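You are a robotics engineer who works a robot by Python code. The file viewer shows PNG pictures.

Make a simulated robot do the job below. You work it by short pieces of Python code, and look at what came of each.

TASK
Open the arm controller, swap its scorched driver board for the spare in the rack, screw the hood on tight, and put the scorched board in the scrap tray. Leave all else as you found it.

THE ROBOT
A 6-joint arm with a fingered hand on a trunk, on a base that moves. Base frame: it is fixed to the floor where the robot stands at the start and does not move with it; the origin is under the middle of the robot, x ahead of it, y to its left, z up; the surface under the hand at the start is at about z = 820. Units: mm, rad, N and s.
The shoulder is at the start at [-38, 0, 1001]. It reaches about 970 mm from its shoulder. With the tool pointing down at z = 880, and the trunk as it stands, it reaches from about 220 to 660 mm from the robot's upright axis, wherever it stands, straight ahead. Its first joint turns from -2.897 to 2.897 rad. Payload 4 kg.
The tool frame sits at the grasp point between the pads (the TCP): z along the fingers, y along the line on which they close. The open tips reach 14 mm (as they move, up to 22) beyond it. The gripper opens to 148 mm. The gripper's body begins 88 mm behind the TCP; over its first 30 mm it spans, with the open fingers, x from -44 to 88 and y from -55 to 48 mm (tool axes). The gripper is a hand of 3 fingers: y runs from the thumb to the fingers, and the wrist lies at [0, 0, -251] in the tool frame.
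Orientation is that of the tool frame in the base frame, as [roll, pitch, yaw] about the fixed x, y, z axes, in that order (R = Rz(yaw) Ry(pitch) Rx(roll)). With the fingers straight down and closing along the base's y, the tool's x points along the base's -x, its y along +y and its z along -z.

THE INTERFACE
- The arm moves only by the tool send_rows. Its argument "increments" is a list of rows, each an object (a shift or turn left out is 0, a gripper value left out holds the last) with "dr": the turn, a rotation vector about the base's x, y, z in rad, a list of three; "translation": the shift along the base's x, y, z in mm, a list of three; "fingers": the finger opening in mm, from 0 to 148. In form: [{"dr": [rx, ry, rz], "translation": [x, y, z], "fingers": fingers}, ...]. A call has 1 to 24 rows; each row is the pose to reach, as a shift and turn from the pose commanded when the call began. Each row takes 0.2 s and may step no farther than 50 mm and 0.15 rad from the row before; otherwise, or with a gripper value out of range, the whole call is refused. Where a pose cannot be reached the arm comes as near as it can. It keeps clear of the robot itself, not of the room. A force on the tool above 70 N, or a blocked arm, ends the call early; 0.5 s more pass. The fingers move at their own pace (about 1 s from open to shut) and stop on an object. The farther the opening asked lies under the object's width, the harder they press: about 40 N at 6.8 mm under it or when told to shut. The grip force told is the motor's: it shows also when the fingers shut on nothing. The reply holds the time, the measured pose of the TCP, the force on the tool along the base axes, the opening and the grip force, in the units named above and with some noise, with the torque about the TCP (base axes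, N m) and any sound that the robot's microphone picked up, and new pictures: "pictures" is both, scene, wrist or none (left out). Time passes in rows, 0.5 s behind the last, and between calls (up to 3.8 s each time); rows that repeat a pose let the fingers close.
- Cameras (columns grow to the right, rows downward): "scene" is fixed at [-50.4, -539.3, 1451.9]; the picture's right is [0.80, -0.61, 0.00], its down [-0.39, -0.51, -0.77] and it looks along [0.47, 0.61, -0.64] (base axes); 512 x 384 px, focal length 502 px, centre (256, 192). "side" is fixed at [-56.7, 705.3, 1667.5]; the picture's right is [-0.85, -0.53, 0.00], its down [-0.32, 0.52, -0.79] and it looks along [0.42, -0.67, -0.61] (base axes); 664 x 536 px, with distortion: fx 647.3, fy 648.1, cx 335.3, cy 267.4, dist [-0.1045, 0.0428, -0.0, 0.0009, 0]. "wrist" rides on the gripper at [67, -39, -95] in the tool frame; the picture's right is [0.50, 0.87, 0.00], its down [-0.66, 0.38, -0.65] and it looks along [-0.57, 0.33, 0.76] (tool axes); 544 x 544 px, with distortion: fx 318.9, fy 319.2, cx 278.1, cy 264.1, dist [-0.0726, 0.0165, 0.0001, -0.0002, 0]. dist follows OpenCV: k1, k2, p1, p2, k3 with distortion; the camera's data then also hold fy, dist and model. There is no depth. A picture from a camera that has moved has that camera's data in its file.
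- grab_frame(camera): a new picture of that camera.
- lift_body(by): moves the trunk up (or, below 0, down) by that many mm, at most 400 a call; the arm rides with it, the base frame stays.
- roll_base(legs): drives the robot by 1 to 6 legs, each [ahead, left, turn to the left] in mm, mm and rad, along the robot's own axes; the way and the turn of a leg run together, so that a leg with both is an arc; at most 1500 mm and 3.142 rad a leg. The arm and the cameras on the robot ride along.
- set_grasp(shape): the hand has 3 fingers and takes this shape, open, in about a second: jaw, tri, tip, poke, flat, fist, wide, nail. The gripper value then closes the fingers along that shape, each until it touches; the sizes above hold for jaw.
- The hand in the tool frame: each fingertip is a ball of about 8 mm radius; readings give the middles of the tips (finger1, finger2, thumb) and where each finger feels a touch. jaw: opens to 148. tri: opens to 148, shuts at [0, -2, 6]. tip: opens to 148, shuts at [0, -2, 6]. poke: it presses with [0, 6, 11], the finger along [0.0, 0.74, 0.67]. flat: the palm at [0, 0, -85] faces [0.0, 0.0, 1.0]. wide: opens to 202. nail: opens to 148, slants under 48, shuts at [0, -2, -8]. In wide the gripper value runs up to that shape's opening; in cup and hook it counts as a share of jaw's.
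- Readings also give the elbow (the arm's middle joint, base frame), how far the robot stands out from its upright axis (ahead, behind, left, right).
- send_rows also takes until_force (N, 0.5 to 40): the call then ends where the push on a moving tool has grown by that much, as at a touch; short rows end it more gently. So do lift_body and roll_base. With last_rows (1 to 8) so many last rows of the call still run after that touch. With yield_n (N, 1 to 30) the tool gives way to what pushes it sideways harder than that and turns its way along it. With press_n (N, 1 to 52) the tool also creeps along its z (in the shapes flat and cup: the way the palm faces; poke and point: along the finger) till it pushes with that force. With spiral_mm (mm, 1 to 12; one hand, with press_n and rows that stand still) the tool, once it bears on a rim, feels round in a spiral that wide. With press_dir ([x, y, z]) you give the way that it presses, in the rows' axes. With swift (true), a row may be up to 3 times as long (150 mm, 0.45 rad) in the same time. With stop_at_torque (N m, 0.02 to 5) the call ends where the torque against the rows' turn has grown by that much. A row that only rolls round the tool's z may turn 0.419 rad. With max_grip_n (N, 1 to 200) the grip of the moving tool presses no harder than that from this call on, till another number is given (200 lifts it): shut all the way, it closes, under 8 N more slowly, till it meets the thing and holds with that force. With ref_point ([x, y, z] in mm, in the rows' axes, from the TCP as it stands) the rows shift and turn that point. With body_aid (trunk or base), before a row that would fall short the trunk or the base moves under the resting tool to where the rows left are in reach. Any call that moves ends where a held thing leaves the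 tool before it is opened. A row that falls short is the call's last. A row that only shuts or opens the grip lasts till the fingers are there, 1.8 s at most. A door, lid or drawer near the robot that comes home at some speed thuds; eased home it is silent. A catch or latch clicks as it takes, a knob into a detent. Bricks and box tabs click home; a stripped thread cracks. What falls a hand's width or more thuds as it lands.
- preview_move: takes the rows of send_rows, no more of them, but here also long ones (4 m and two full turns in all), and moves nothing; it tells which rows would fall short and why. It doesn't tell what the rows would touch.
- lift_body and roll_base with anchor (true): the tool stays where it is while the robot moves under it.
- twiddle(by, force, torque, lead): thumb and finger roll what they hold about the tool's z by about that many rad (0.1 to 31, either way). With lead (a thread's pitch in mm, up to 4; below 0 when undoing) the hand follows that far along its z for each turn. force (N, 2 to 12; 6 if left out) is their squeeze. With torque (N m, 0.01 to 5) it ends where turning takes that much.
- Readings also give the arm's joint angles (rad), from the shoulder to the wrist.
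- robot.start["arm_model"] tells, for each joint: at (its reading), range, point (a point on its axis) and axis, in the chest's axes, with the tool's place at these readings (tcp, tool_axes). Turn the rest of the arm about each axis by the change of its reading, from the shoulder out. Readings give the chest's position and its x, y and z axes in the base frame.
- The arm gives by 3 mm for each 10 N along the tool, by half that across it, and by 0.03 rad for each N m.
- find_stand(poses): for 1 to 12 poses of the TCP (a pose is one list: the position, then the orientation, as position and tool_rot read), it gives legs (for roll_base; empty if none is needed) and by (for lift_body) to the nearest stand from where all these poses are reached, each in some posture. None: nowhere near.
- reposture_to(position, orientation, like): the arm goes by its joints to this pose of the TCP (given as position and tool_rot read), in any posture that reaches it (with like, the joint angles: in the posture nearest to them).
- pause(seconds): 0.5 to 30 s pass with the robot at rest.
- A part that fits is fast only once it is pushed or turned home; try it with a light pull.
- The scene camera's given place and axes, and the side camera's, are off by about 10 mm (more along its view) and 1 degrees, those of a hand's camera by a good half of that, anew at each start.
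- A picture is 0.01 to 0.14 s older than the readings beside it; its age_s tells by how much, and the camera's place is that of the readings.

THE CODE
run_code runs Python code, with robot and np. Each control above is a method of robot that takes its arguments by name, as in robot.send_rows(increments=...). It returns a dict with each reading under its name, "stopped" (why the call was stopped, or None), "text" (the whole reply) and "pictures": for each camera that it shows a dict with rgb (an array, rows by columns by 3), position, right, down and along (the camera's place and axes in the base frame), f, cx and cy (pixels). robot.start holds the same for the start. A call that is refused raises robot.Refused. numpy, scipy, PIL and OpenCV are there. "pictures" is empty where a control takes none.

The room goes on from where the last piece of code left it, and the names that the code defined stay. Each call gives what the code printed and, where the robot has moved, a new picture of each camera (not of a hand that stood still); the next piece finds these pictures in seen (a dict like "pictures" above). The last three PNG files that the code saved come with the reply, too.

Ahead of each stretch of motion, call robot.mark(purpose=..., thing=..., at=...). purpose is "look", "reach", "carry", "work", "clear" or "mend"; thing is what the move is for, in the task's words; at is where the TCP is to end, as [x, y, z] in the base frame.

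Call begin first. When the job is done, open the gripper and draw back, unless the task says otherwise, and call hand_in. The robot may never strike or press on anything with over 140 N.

Request:
begin()

```text
The code runs in /workdir/runs/start0.
t: 0.0
position: [463.8, -11.5, 1007.3]
tool_rot: [3.141, 0.001, -3.14]
force: [0.3, -0.2, -0.1]
wrist_torque: [-0.02, 0.0, -0.01]
finger_gap: 148.1
finger_force: 0.0
shape: jaw
fingertips: [[71.2, 40.5, 5.4], [-71.5, 41.1, 5.7], [-0.9, -82.4, 5.4]]
joint angles: [0.024, 0.154, 0.0, 1.564, 0.005, 1.227, -1.597]
elbow: [127.2, -2.2, 1337.8]
trunk travel left (down, up): [-150.0, 167.0]
robot x, y, heading: [-0.7, 1.4, 0.005]
stands out: [547.0, 316.0, 357.0, 260.0]
chest position: [-67.4, -0.1, 1006.4]
chest axes: [[0.9806, 0.0, -0.196], [0.0, 1.0, 0.0], [0.196, 0.0, 0.9806]]
at 0 s; pictures: scene, wrist, side
```

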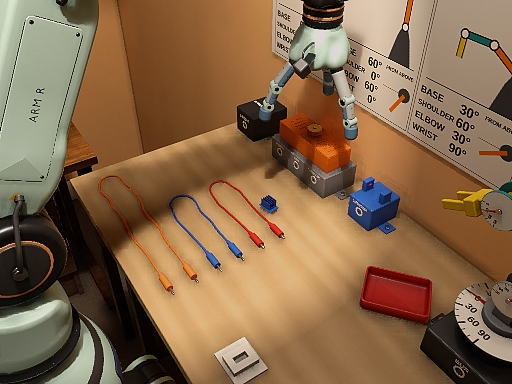

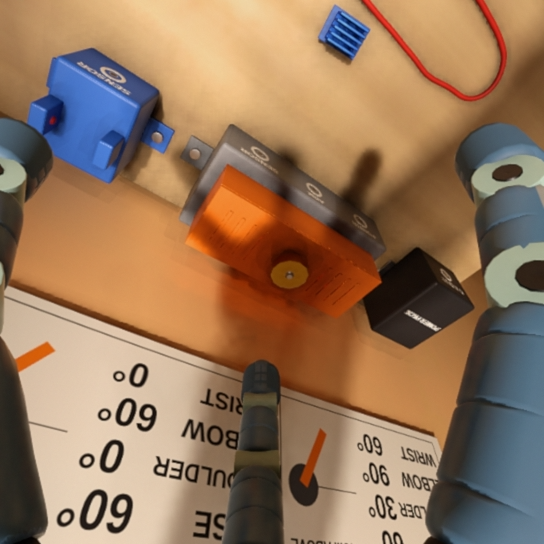

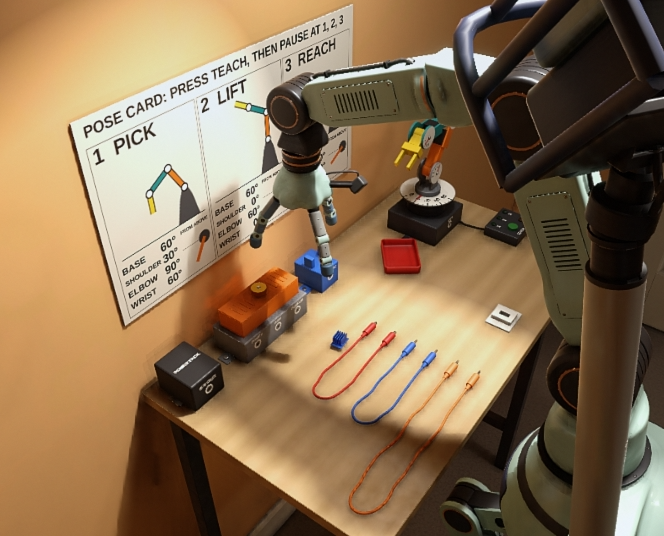

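```python
import cv2, numpy as np
from PIL import Image
print(robot.start.keys())
S=robot.start['pictures']
for k,v in S.items():
    print(k,{a:(b if a!='rgb' else b.shape) for a,b in v.items()})
def crop(p,box,sc,name):
    im=Image.fromarray(p['rgb'] if isinstance(p,dict) else p).crop(box)
    im=im.resize((int(im.width*sc),int(im.height*sc)),Image.LANCZOS); im.save(name); return im
crop(S['scene'],(200,70,440,270),5,'a.png')
crop(S['side'],(140,220,440,420),4,'b.png')
crop(S['wrist'],(0,0,544,400),2.4,'c.png')
print(robot.start['arm_model'])
```

```text
dict_keys(['stopped', 'text', 't', 'position', 'tool_rot', 'force', 'wrist_torque', 'finger_gap', 'finger_force', 'shape', 'fingertips', 'joint angles', 'elbow', 'trunk travel left (down, up)', 'robot x, y, heading', 'stands out', 'chest position', 'chest axes', 'pictures', 'arm_model'])
scene {'position': array([ -50.4, -539.3, 1451.9]), 'right': array([ 0.7957, -0.6057,  0.    ]), 'down': array([-0.3854, -0.5063, -0.7715]), 'along': array([ 0.4673,  0.6138, -0.6363]), 'f': 502.3, 'cx': 256.0, 'cy': 192.0, 'age_s': 0.024, 'rgb': (384, 512, 3)}
wrist {'position': array([ 397.6,  -49.3, 1102.6]), 'right': array([-0.4996,  0.8662,  0.0012]), 'down': array([0.6552, 0.377 , 0.6546]), 'along': array([ 0.5665,  0.3278, -0.756 ]), 'f': 318.9, 'cx': 278.1, 'cy': 264.1, 'fy': 319.2, 'dist': array([-0.0726,  0.0165,  0.0001, -0.0002,  0.    ]), 'model': 'radial', 'age_s': 0.021, 'rgb': (544, 544, 3)}
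side {'position': array([ -56.7,  705.3, 1667.5]), 'right': array([-0.8498, -0.5271,  0.    ]), 'down': array([-0.3238,  0.522 , -0.7891]), 'along': array([ 0.4159, -0.6705, -0.6143]), 'f': 647.3, 'cx': 335.3, 'cy': 267.4, 'fy': 648.1, 'dist': array([-0.1045,  0.0428, -0.    ,  0.0009,  0.    ]), 'model': 'radial', 'age_s': 0.018, 'rgb': (536, 664, 3)}
{'at': [0.02531, 0.15324, 0.0, 1.56434, 0.00541, 1.22662, -1.5975], 'range': [[-2.86234, 2.86234], [-1.46608, 2.05949], [0.0, 0.0], [0.03491, 2.56563], [-2.86234, 2.86234], [-2.00713, 2.00713], [-3.00197, 3.00197]], 'point': [[30.0, 0.0, -167.5], [30.0, 0.0, 0.0], [47.2, -0.4, 111.0], [124.7, -2.4, 364.2], [239.6, -5.3, 385.6], [472.1, -11.2, 351.3], [485.8, -11.2, 282.6]], 'axis': [[0.0, 0.0, -1.0], [0.0253, 0.9997, 0.0], [0.0, 0.0, 0.0], [0.0253, 0.9997, 0.0], [0.9889, -0.025, -0.1463], [0.0261, 0.9996, 0.0053], [0.1961, 0.0001, -0.9806]], 'slides': [False, False, False, False, False, False, False], 'tcp': [521.2, -11.2, 105.4], 'tool_axes': [[-0.9806, -0.0001, -0.1961], [-0.0001, 1.0, 0.0001], [0.1961, 0.0001, -0.9806]]}
at 0 s; pictures: a.png, b.png, c.png
```

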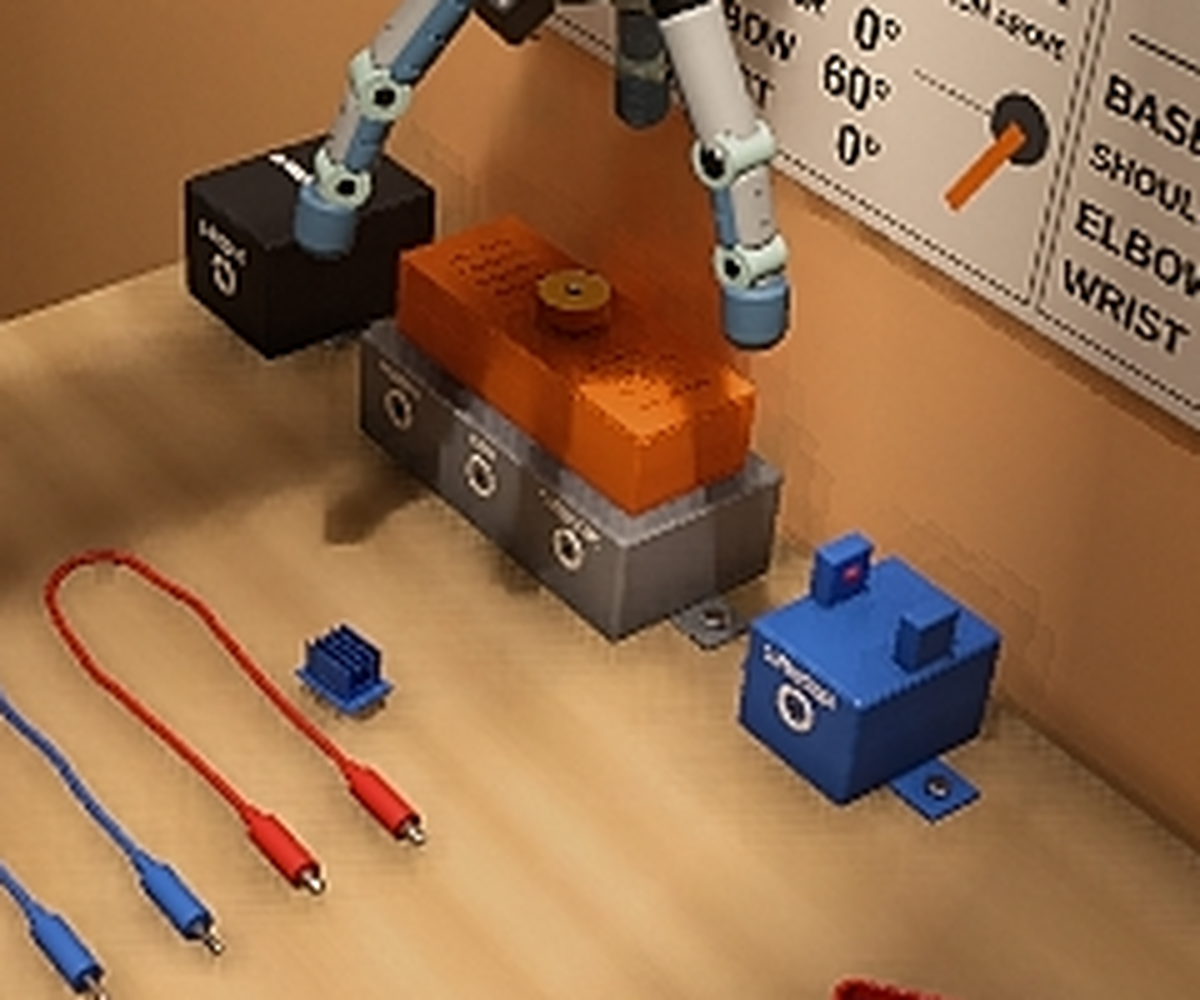

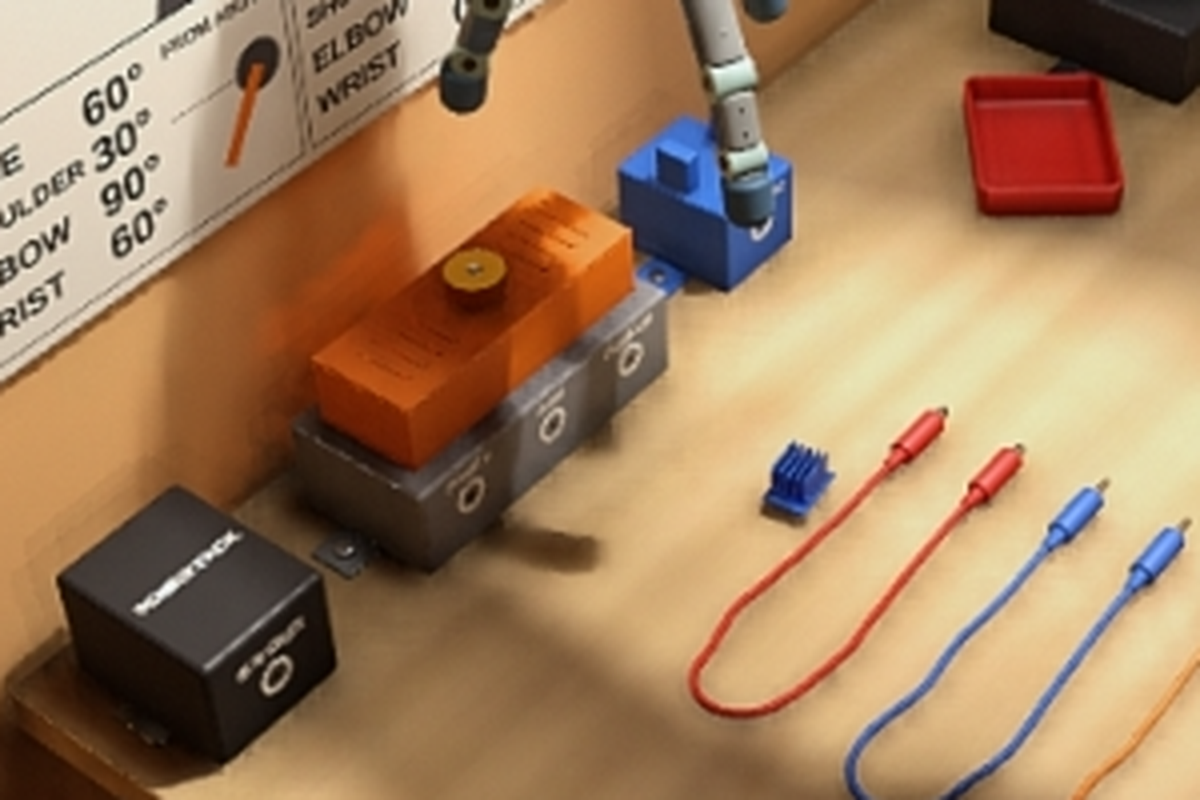

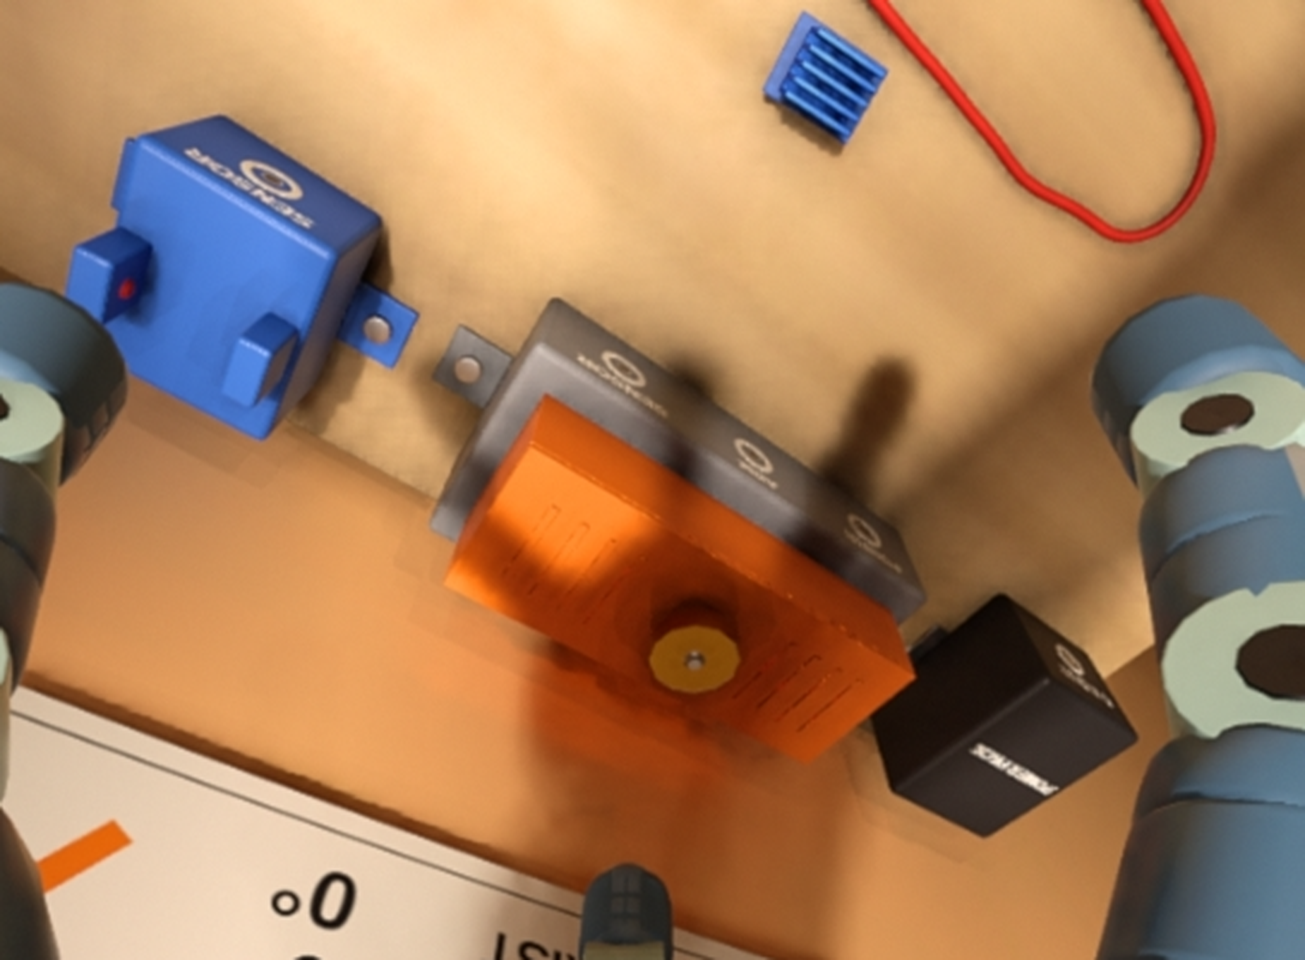

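```python
crop(S['scene'],(190,230,512,384),4,'a.png')
crop(S['side'],(360,110,560,350),5,'b.png')
ims=[crop(S['scene'],(250,185,290,225),12,'t.png'),crop(S['side'],(320,320,360,360),12,'t.png'),crop(S['wrist'],(305,0,385,80),6,'t.png'),crop(S['scene'],(205,325,275,384),480/70,'t.png'),crop(S['side'],(478,293,528,343),9.6,'t.png')]
W=Image.new('RGB',(1440,960))
for i,im in enumerate(ims): W.paste(im,((i%3)*480,(i//3)*480))
W.save('c.png')
import os; os.remove('t.png')
```

```text
at 0 s; pictures: a.png, b.png, c.png
```

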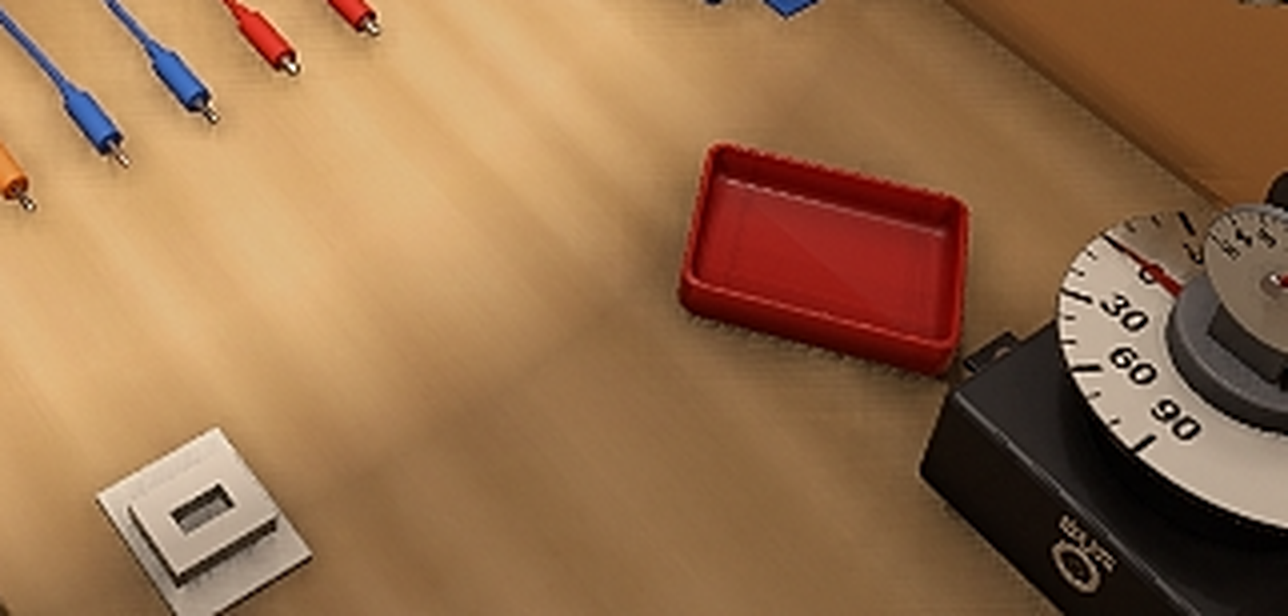

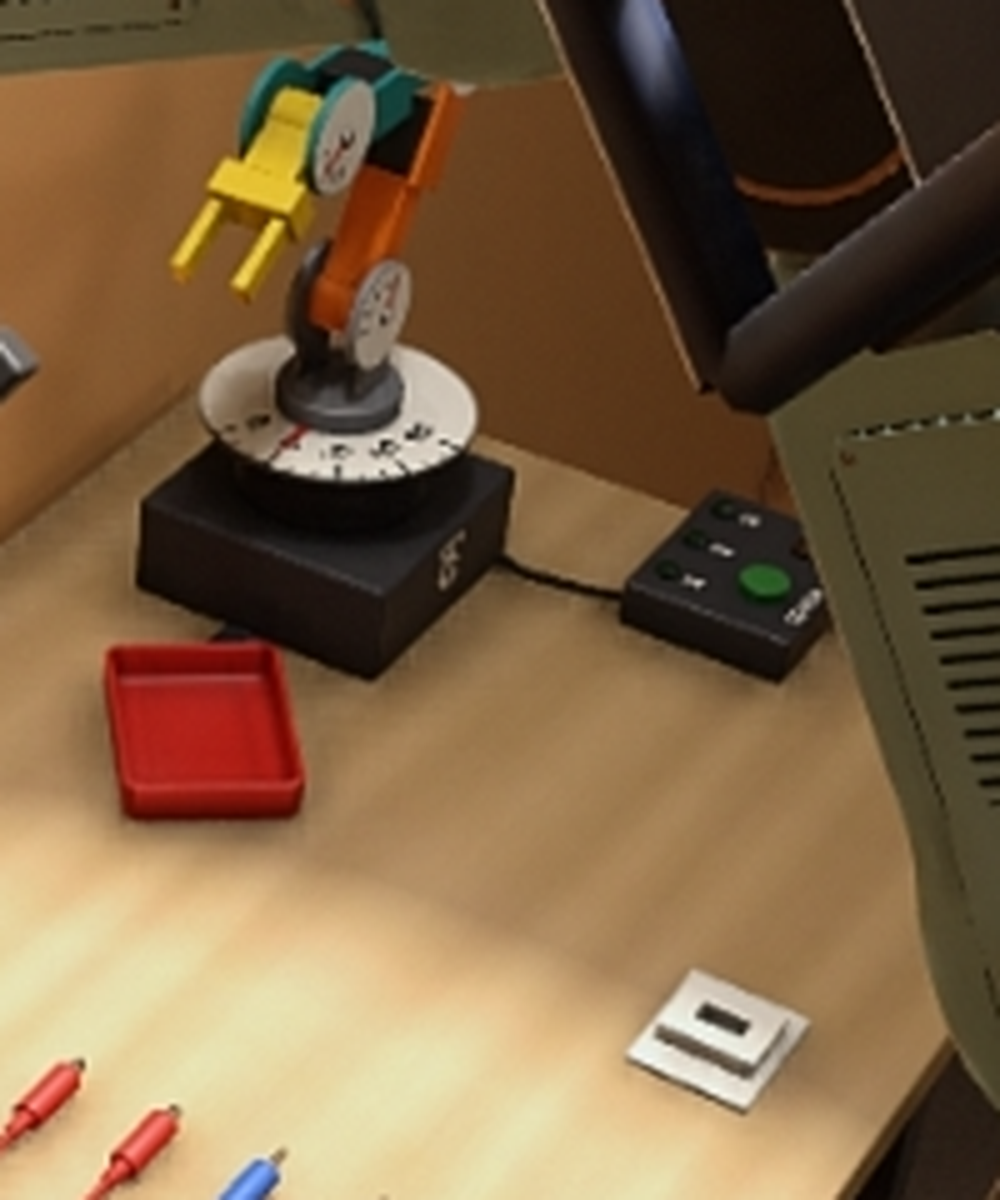

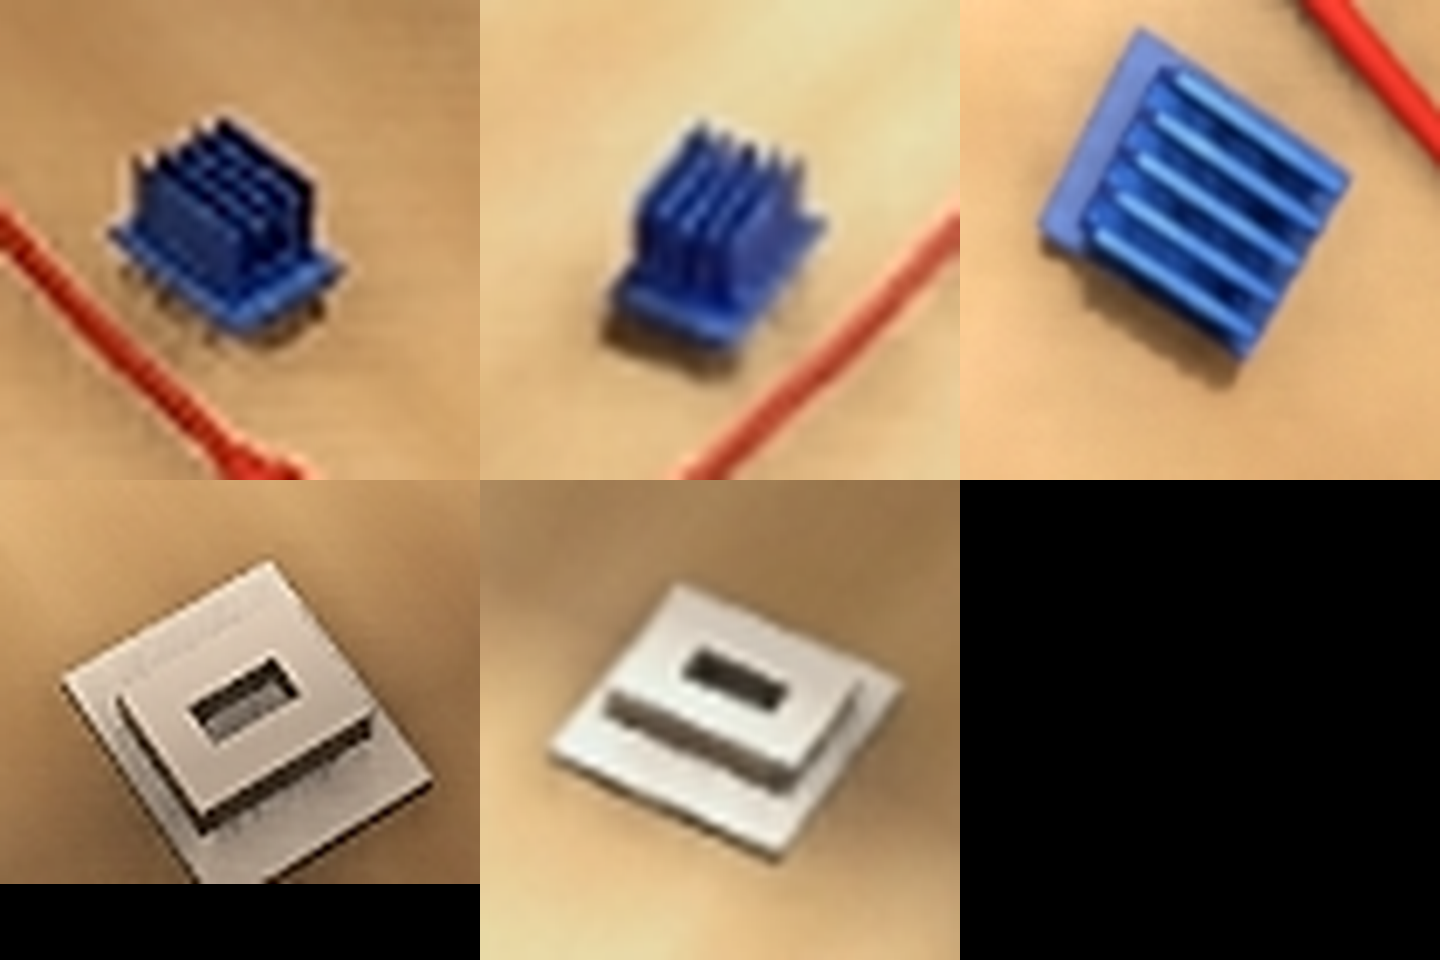

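```python
from scipy.spatial.transform import Rotation as Rot
from scipy.optimize import least_squares
from PIL import ImageDraw
def zoom(p,box,sc,name=None,step=10,pts=None,gain=1.0,gamma=1.0):
    a=p['rgb'] if isinstance(p,dict) else p
    a=(255*np.clip((a/255.)**gamma*gain,0,1)).astype(np.uint8)
    im=Image.fromarray(a).crop(box)
    im=im.resize((int(round(im.width*sc)),int(round(im.height*sc))),Image.BICUBIC)
    d=ImageDraw.Draw(im)
    for x in range((box[0]//step+1)*step,box[2],step):
        X=(x-box[0])*sc; d.line([X,0,X,6],fill=(0,255,0)); d.text((X+2,6),str(x),fill=(0,255,0))
    for y in range((box[1]//step+1)*step,box[3],step):
        Y=(y-box[1])*sc; d.line([0,Y,6,Y],fill=(0,255,0)); d.text((8,Y-5),str(y),fill=(0,255,0))
    if pts is not None:
        for q in pts:
            X=(q[0]-box[0])*sc;Y=(q[1]-box[1])*sc
            d.line([X-4,Y,X+4,Y],fill=(0,255,255));d.line([X,Y-4,X,Y+4],fill=(0,255,255))
    if name: im.save(name)
    return im
# more frames to average noise
def avg(cam,n=6):
    fr=[robot.grab_frame(camera=cam) for _ in range(n)]
    ps=[f['pictures'][cam] for f in fr]
    p=dict(ps[-1]); p['rgb']=np.mean([q['rgb'].astype(float) for q in ps],0).round().astype(np.uint8)
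    return p,fr[-1]
f=robot.grab_frame(camera='wrist'); print(f.keys(), f['text'])
zoom(S['scene'],(230,90,410,240),8,'a.png',gamma=0.8)
zoom(S['side'],(145,240,345,415),7,'b.png',gamma=0.8)
zoom(S['wrist'],(150,100,480,360),4,'c.png',step=20,gamma=0.8)
```

```text
dict_keys(['stopped', 'text', 'taken', 'pictures']) taken
at 0 s; pictures: a.png, b.png, c.png
```

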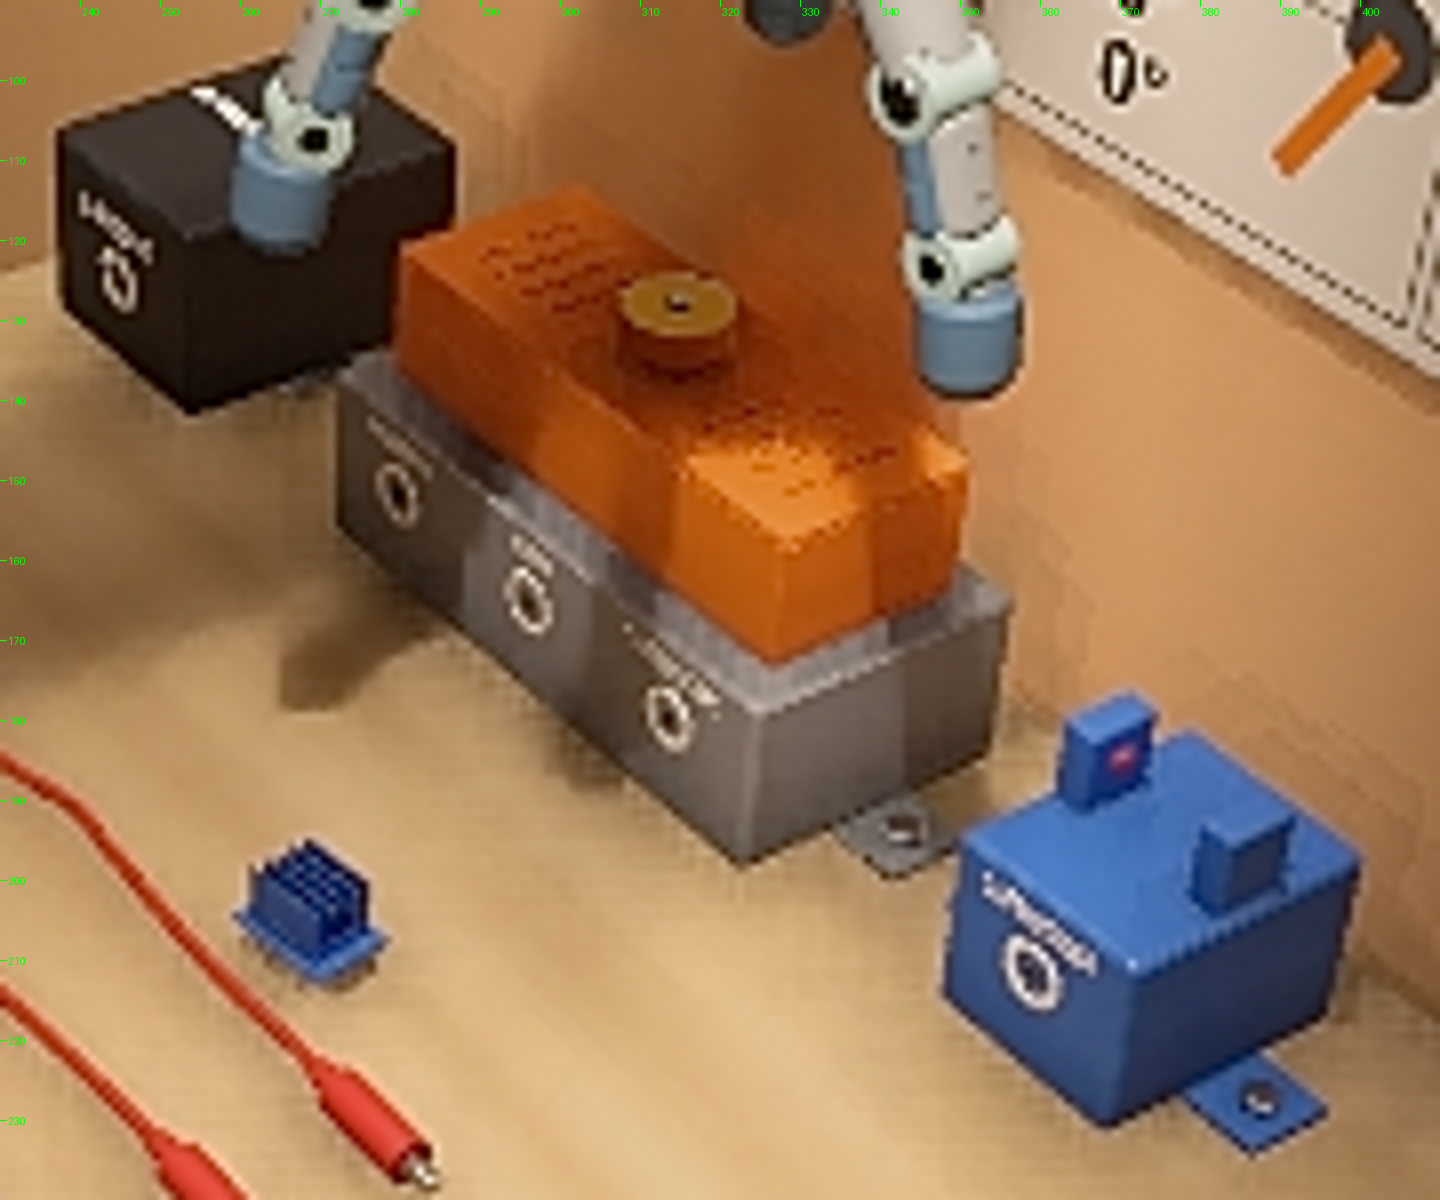

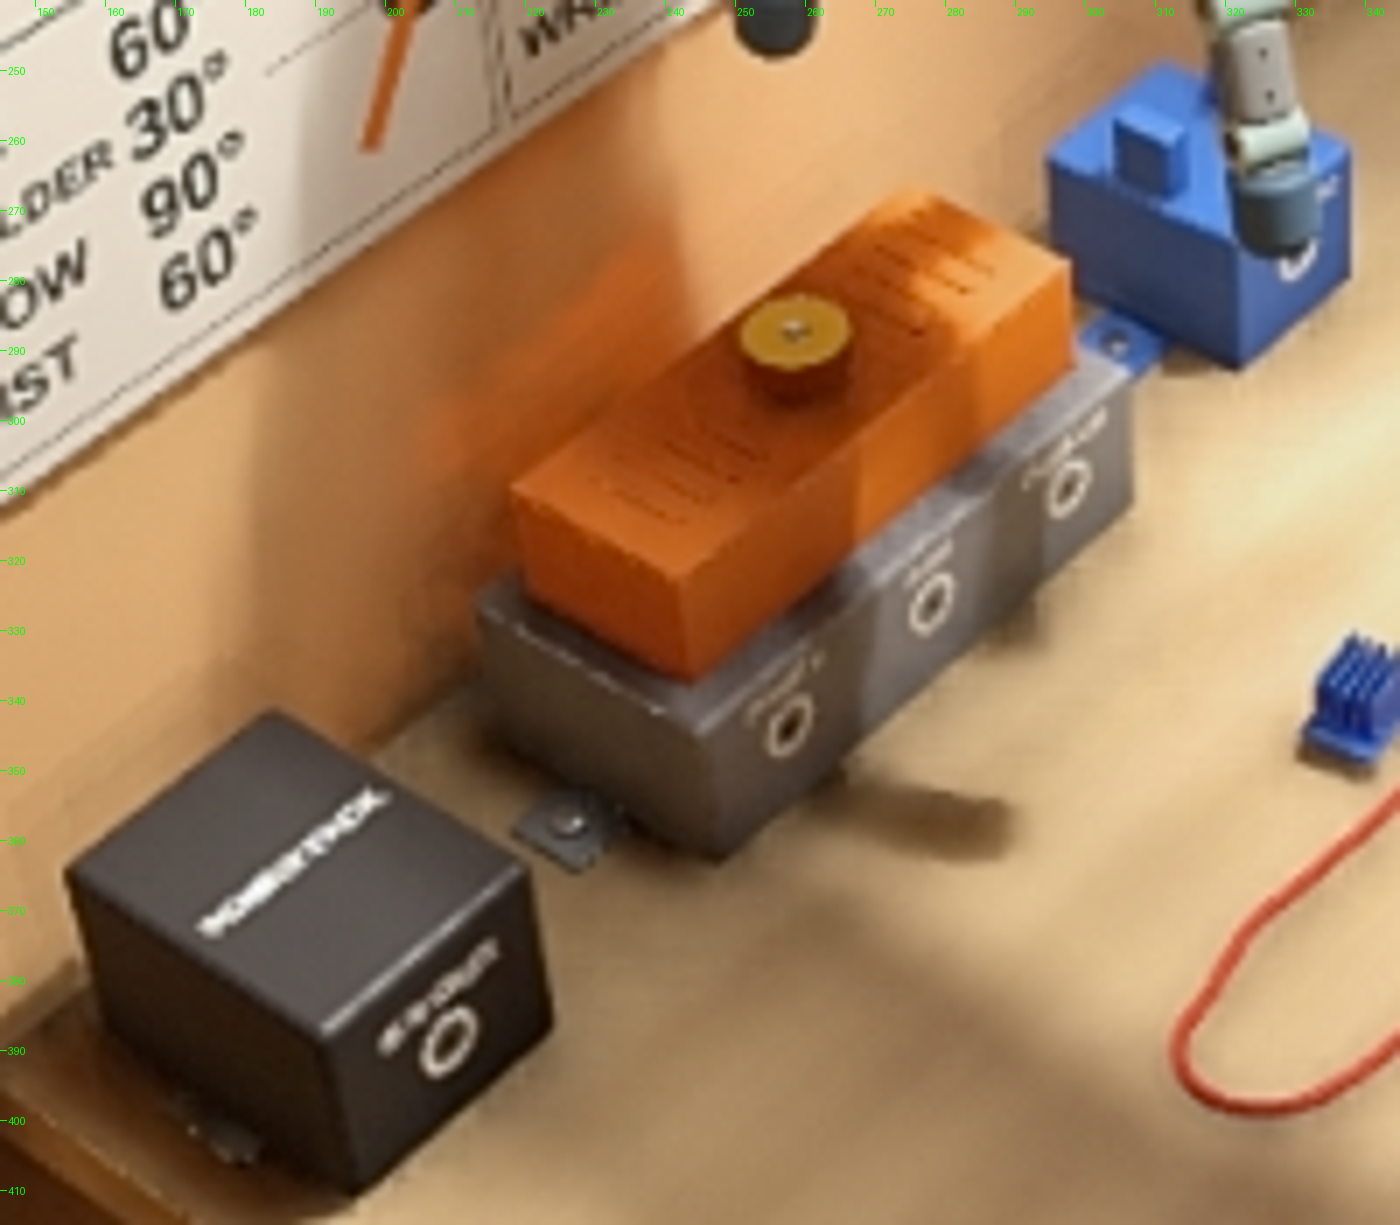

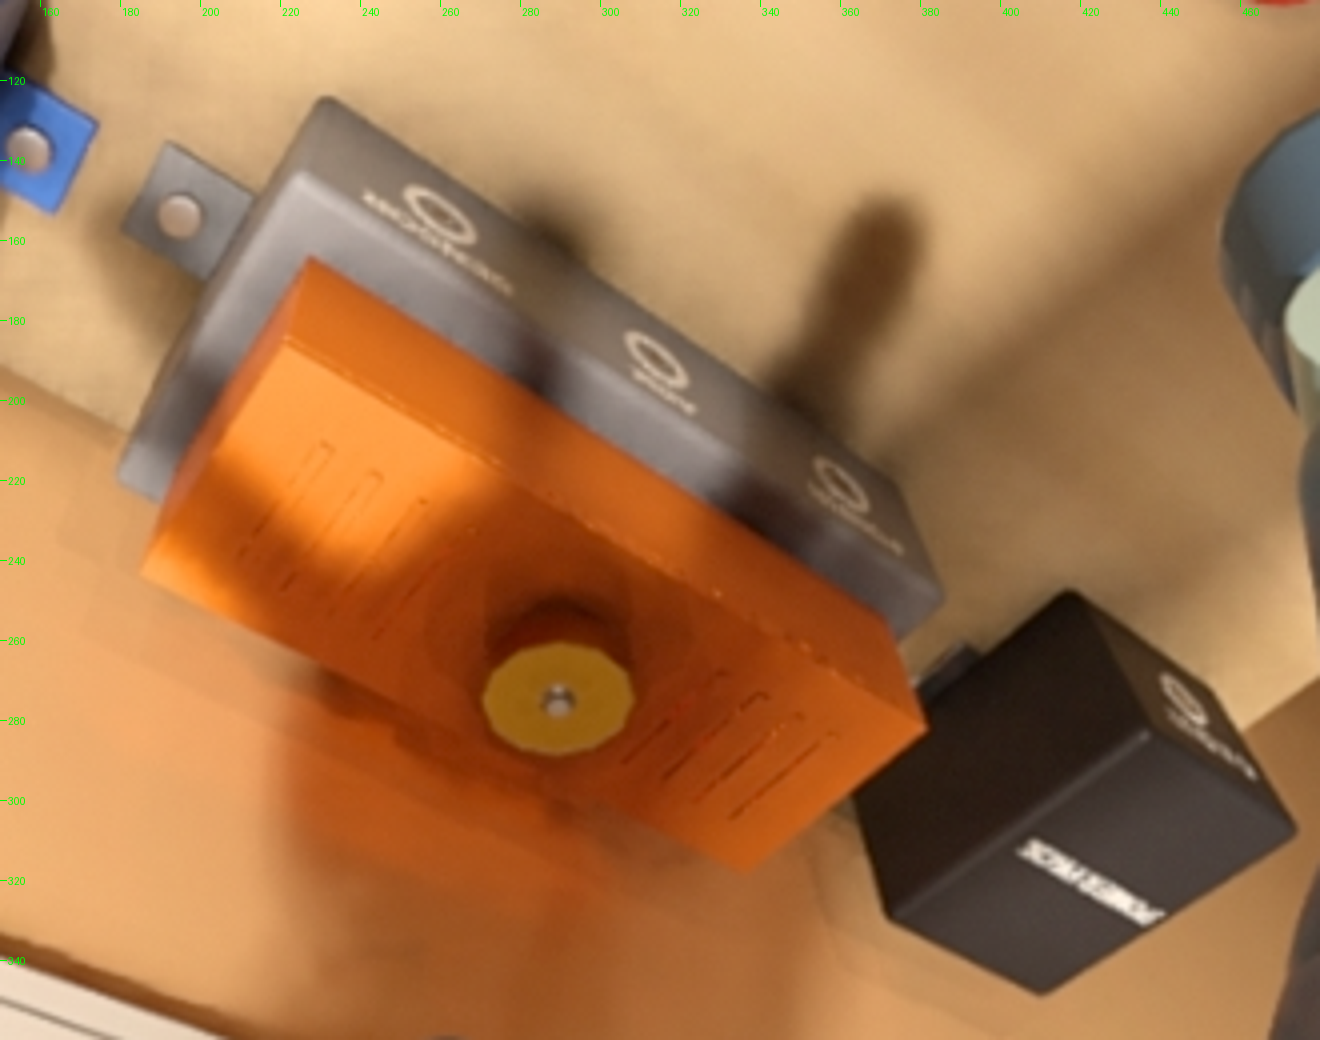

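```python
def camR(p): return np.array([p['right'],p['down'],p['along']])  # world->cam
def ortho(R):
    u,s,vt=np.linalg.svd(R); return u@vt
CORR={'scene':np.zeros(6),'side':np.zeros(6),'wrist':np.zeros(6)}
def kind(p):
    return {384:'scene',536:'side',544:'wrist'}[p['rgb'].shape[0]]
def campose(p,corr=None):
    c=(corr or CORR)[kind(p)]
    R=ortho(camR(p)); C=np.array(p['position'],float)+R.T@c[:3]
    return Rot.from_rotvec(c[3:]).as_matrix()@R, C
def proj(p,X,corr=None):
    R,C=campose(p,corr); q=(np.atleast_2d(X)-C)@R.T
    x=q[:,0]/q[:,2]; y=q[:,1]/q[:,2]
    if 'dist' in p:
        k1,k2,p1,p2,k3=p['dist']; r2=x*x+y*y; g=1+k1*r2+k2*r2*r2+k3*r2**3
        x,y=x*g+2*p1*x*y+p2*(r2+2*x*x), y*g+p1*(r2+2*y*y)+2*p2*x*y
    o=np.stack([p['f']*x+p['cx'],p.get('fy',p['f'])*y+p['cy']],1)
    return o[0] if np.ndim(X)==1 else o
def ray(p,uv):
    R,C=campose(p)
    K=np.array([[p['f'],0,p['cx']],[0,p.get('fy',p['f']),p['cy']],[0,0,1]])
    n=cv2.undistortPointsIter(np.array([[uv]],float),K,np.array(p.get('dist',np.zeros(5)),float),None,None,(3,50,1e-9))[0,0]
    d=R.T@np.array([n[0],n[1],1]); return C,d/np.linalg.norm(d)
def onz(p,uv,z):
    C,d=ray(p,uv); return C+d*(z-C[2])/d[2]
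def tri(obs):
    A=np.zeros((3,3));b=np.zeros(3)
    for p,uv in obs:
        C,d=ray(p,uv); M=np.eye(3)-np.outer(d,d); A+=M;b+=M@C
    X=np.linalg.solve(A,b)
    r=least_squares(lambda X:np.concatenate([proj(p,X)-uv for p,uv in obs]),X)
    return r.x
def U(box,sc): return lambda x,y:np.array([box[0]+x/sc,box[1]+y/sc])
sc_=U((230,90),8); si_=U((145,240),7); wr_=U((150,100),4)
OBS={}
def add(n,p,uv): OBS.setdefault(n,[]).append((p,np.array(uv,float)))
T={'nut':((679,304),(795,331),(558,699)),
'hNR':((785,548),(1071,263),(285,340)),'hNL':((403,250),(682,574),(929,728)),
'hFL':((575,184),(510,488),(745,872)),'hFR':((969,457),(915,186),(140,573)),
'hbNR':((777,665),(1073,367),(310,256)),'hbNL':((398,366),(692,683),(884,617)),
'jS':((668,718),(1067,487),(439,214)),'jA':((528,601),(930,602),(657,360)),'jP':((397,494),(788,726),(840,484)),
'bNR':((745,866),(1134,500),(325,95)),'bNL':((337,523),(720,862),None),
'pj':((117,279),(448,1041),(1184,700)),'pbNR':((190,415),(553,1025),(1070,588)),
'ptNL':((57,130),(322,1032),(1298,829)),'ptFR':((456,145),(272,708),(888,915)),
'gs':((903,826),None,(179,215)),'bs':(None,(1116,343),(28,149))}
for n,(a,b,c) in T.items():
    if a: add(n,S['scene'],sc_(*a))
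    if b: add(n,S['side'],si_(*b))
    if c: add(n,S['wrist'],wr_(*c))
# rack corners, from the 480 px tiles
s2=U((205,325),480/70); d2=U((478,293),9.6)
add('r1',S['scene'],s2(268,560-480)); add('r1',S['side'],d2(548-480,750-480))
add('r2',S['scene'],s2(62,682-480)); add('r2',S['side'],d2(778-480,856-480))
add('r3',S['scene'],s2(433,782-480)); add('r3',S['side'],d2(679-480,582-480))
add('rs',S['scene'],s2(245,700-480)); add('rs',S['side'],d2(735-480,679-480))
add('sptop',S['scene'],(250+225/12,185+175/12)); add('sptop',S['side'],(320+(722-480)/12,320+175/12)); add('sptop',S['wrist'],(305+(1222-960)/6,205/6))
KNOWN=[(S['scene'],sc_(281,205),np.array([392.6,29,1002]),1.5),(S['scene'],sc_(970,348),np.array([464.7,-93.9,1002]),1.5),
       (S['side'],si_(1275,210),np.array([392.6,29,1002]),1.5),(S['side'],si_(775,15),np.array([535.3,29.6,1001.6]),1.5)]
PTS={}
def BA(extra=None,verbose=True):
    names=[n for n in OBS if len(OBS[n])>1]
    X0=np.array([tri(OBS[n]) for n in names])
    ks=['scene','side','wrist']
    def un(v): return {k:v[6*i:6*i+6] for i,k in enumerate(ks)}, v[18:].reshape(-1,3)
    def res(v):
        c,X=un(v); r=[]
        for k,s in zip(ks,(1,1,.55)):
            r+=list(c[k][:3]/(s*np.array([7,7,12])))+list(c[k][3:]/(s*0.012))
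        for n,x in zip(names,X):
            for p,uv in OBS[n]: r+=list((proj(p,x,c)-uv)/0.5)
        for p,uv,x,s in KNOWN: r+=list((proj(p,x,c)-uv)/s)
        if extra: r+=list(extra(dict(zip(names,X)),c))
        return np.array(r)
    v=np.concatenate([CORR[k] for k in ks]+[X0.ravel()])
    r=least_squares(res,v,loss='soft_l1',x_scale='jac')
    c,X=un(r.x)
    for k in ks: CORR[k]=c[k].copy()
    for n,x in zip(names,X):
        PTS[n]=x
        if verbose: print(n,x.round(1),[round(float(np.linalg.norm(proj(p,x)-uv)),1) for p,uv in OBS[n]])
    print({k:(c[k][:3].round(1),np.degrees(c[k][3:]).round(2)) for k in ks})
    for p,uv,x,s in KNOWN: print('known',(proj(p,x)-uv).round(1))
def ex(P,c):
    r=[]
    for grp in (['hNR','hNL','hFL','hFR'],['hbNR','hbNL'],['jS','jA','jP'],['bNR','bNL','pbNR'],['r1','r2','r3']):
        z=np.array([P[g][2] for g in grp]); r+=list((z-z.mean())/0.5)
    r.append((P['r1'][2]-P['bNR'][2]-2.5)/1.5)
    return r
np.set_printoptions(suppress=True,linewidth=150)
BA(ex)
```

```text
nut [526.8  45.  917.4] [0.2, 0.0, 0.1]
hNR [492.4 -28.  904.2] [0.5, 0.3, 0.1]
hNL [504.4 121.9 904.9] [0.7, 0.5, 0.5]
hFL [560.8 118.  904.1] [0.3, 0.4, 0.2]
hFR [548.3 -31.9 904.6] [0.6, 0.8, 0.2]
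hbNR [493.3 -27.5 868.3] [0.7, 0.2, 0.2]
hbNL [504.9 121.7 868.4] [0.4, 0.0, 0.1]
jS [482.3  -7.1 845.6] [0.3, 0.2, 0.1]
jA [486.9  48.5 845.7] [0.2, 0.2, 0.1]
jP [491.1 103.3 845.5] [0.4, 0.1, 0.2]
bNR [481.4 -35.8 819.4] [0.3, 0.1, 0.1]
bNL [493.9 131.5 819.4] [0.0, 0.0]
pj [495.8 229.4 845.7] [0.1, 0.4, 0.3]
pbNR [494.7 196.2 819.4] [0.2, 0.1, 0.1]
ptNL [499.5 261.3 876.3] [0.1, 0.4, 0.3]
ptFR [581.5 189.1 875.1] [0.2, 0.1, 0.1]
gs [518.4 -52.3 823.6] [0.3, 0.1]
bs [521.7 -85.8 821.8] [0.0, 0.0]
r1 [ 180.3 -188.9  821.9] [0.1, 0.2]
r2 [ 130.7 -185.6  821.6] [0.1, 0.2]
r3 [ 175.8 -249.5  821.8] [0.1, 0.2]
rs [ 153.6 -217.2  831.8] [0.1, 0.1]
sptop [382.1   4.4 842.3] [0.3, 0.3, 0.1]
{'scene': (array([-11.1,   8.1,   7.5]), array([ 0.4 , -0.16, -0.68])), 'side': (array([-2.5, 12.2,  2.3]), array([0.52, 0.47, 0.17])), 'wrist': (array([ 4.5, -7.2,  5.6]), array([-0.42, -0.94,  0.15]))}
known [0.3 0.8]
known [-1.5 -0. ]
known [-0.6  0.4]
known [0.7 0.9]
at 0 s; pictures: none, as the robot has not moved
```

```python
# poster dial with the pointer (pose 1), seen by all three cameras
X=tri([(S['scene'],np.array([403.8,96.5])),(S['side'],np.array([204.3,236.3])),]); print('dial?',X)
for uv in [(303,484)]:
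    pass
for nm,p,uvs in [('scene',S['scene'],[(356,180),(405,213),(440,240),(480,268)]),('side',S['side'],[(145,384),(199,347),(345,232),(390,197)]),('wrist',S['wrist'],[(150,191),(178,208),(120,176)])]:
    print(nm,[onz(p,uv,819.5).round(0) for uv in uvs])
print('dial wrist+side',tri([(S['wrist'],np.array([303,484.])),(S['side'],np.array([204.3,236.3]))]))
t=U((190,230),4)
print('tray',[onz(S['scene'],t(*uv),838).round(0) for uv in [(712,145),(968,200),(950,350),(680,290)]])
t=U((360,110),5)
print('tray',[onz(S['side'],t(*uv),838).round(0) for uv in [(105,648),(277,645),(303,785),(122,787)]])
# top-down map of the table
def topdown(p,z,xr,yr,s=2):
    xs=np.arange(xr[1],xr[0],-1/s); ys=np.arange(yr[1],yr[0],-1/s)
    Xg,Yg=np.meshgrid(xs,ys,indexing='ij')
    uv=proj(p,np.stack([Xg.ravel(),Yg.ravel(),np.full(Xg.size,z)],1)).reshape(Xg.shape+(2,)).astype(np.float32)-0.5
    im=Image.fromarray(cv2.remap(p['rgb'],uv[...,0],uv[...,1],cv2.INTER_CUBIC))
    return im
def gridded(im,xr,yr,s,step):
    d=ImageDraw.Draw(im)
    for x in range(int(np.ceil(xr[0]/step)*step),int(xr[1]),step):
        Y=(xr[1]-x)*s; d.line([0,Y,8,Y],fill=(0,255,0)); d.text((10,Y-5),str(x),fill=(0,255,0))
        for y in range(int(np.ceil(yr[0]/step)*step),int(yr[1]),step):
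            Xp=(yr[1]-y)*s; d.ellipse([Xp-1,Y-1,Xp+1,Y+1],fill=(0,255,0))
    for y in range(int(np.ceil(yr[0]/step)*step),int(yr[1]),step):
        Xp=(yr[1]-y)*s; d.line([Xp,0,Xp,8],fill=(0,255,0)); d.text((Xp+2,8),str(y),fill=(0,255,0))
    return im
def td(p,z,xr,yr,s,step=50): return gridded(topdown(p,z,xr,yr,s),xr,yr,s,step)
td(S['side'],819.5,(50,650),(-550,350),1.5).save('a.png')
td(S['scene'],819.5,(50,650),(-550,350),1.5).save('b.png')
td(S['wrist'],842,(350,415),(-30,35),12,10).save('c.png')
```

```text
dial? [705.64439443 -10.24890974 937.98079299]
scene [array([571., -36., 820.]), array([ 570., -159.,  820.]), array([ 563., -241.,  820.]), array([ 561., -321.,  820.])]
side [array([613., 266., 820.]), array([594., 148., 820.]), array([ 558., -298.,  820.]), array([ 542., -480.,  820.])]
wrist [array([576., -76., 820.]), array([580., -47., 820.]), array([ 575., -105.,  820.])]
dial wrist+side [ 593.43547901   92.29316447 1033.00037103]
tray [array([ 406., -215.,  838.]), array([ 463., -295.,  838.]), array([ 401., -335.,  838.]), array([ 344., -257.,  838.])]
tray [array([ 464., -293.,  838.]), array([ 402., -335.,  838.]), array([ 349., -253.,  838.]), array([ 411., -213.,  838.])]
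at 0 s; pictures: a.png, b.png, c.png
```

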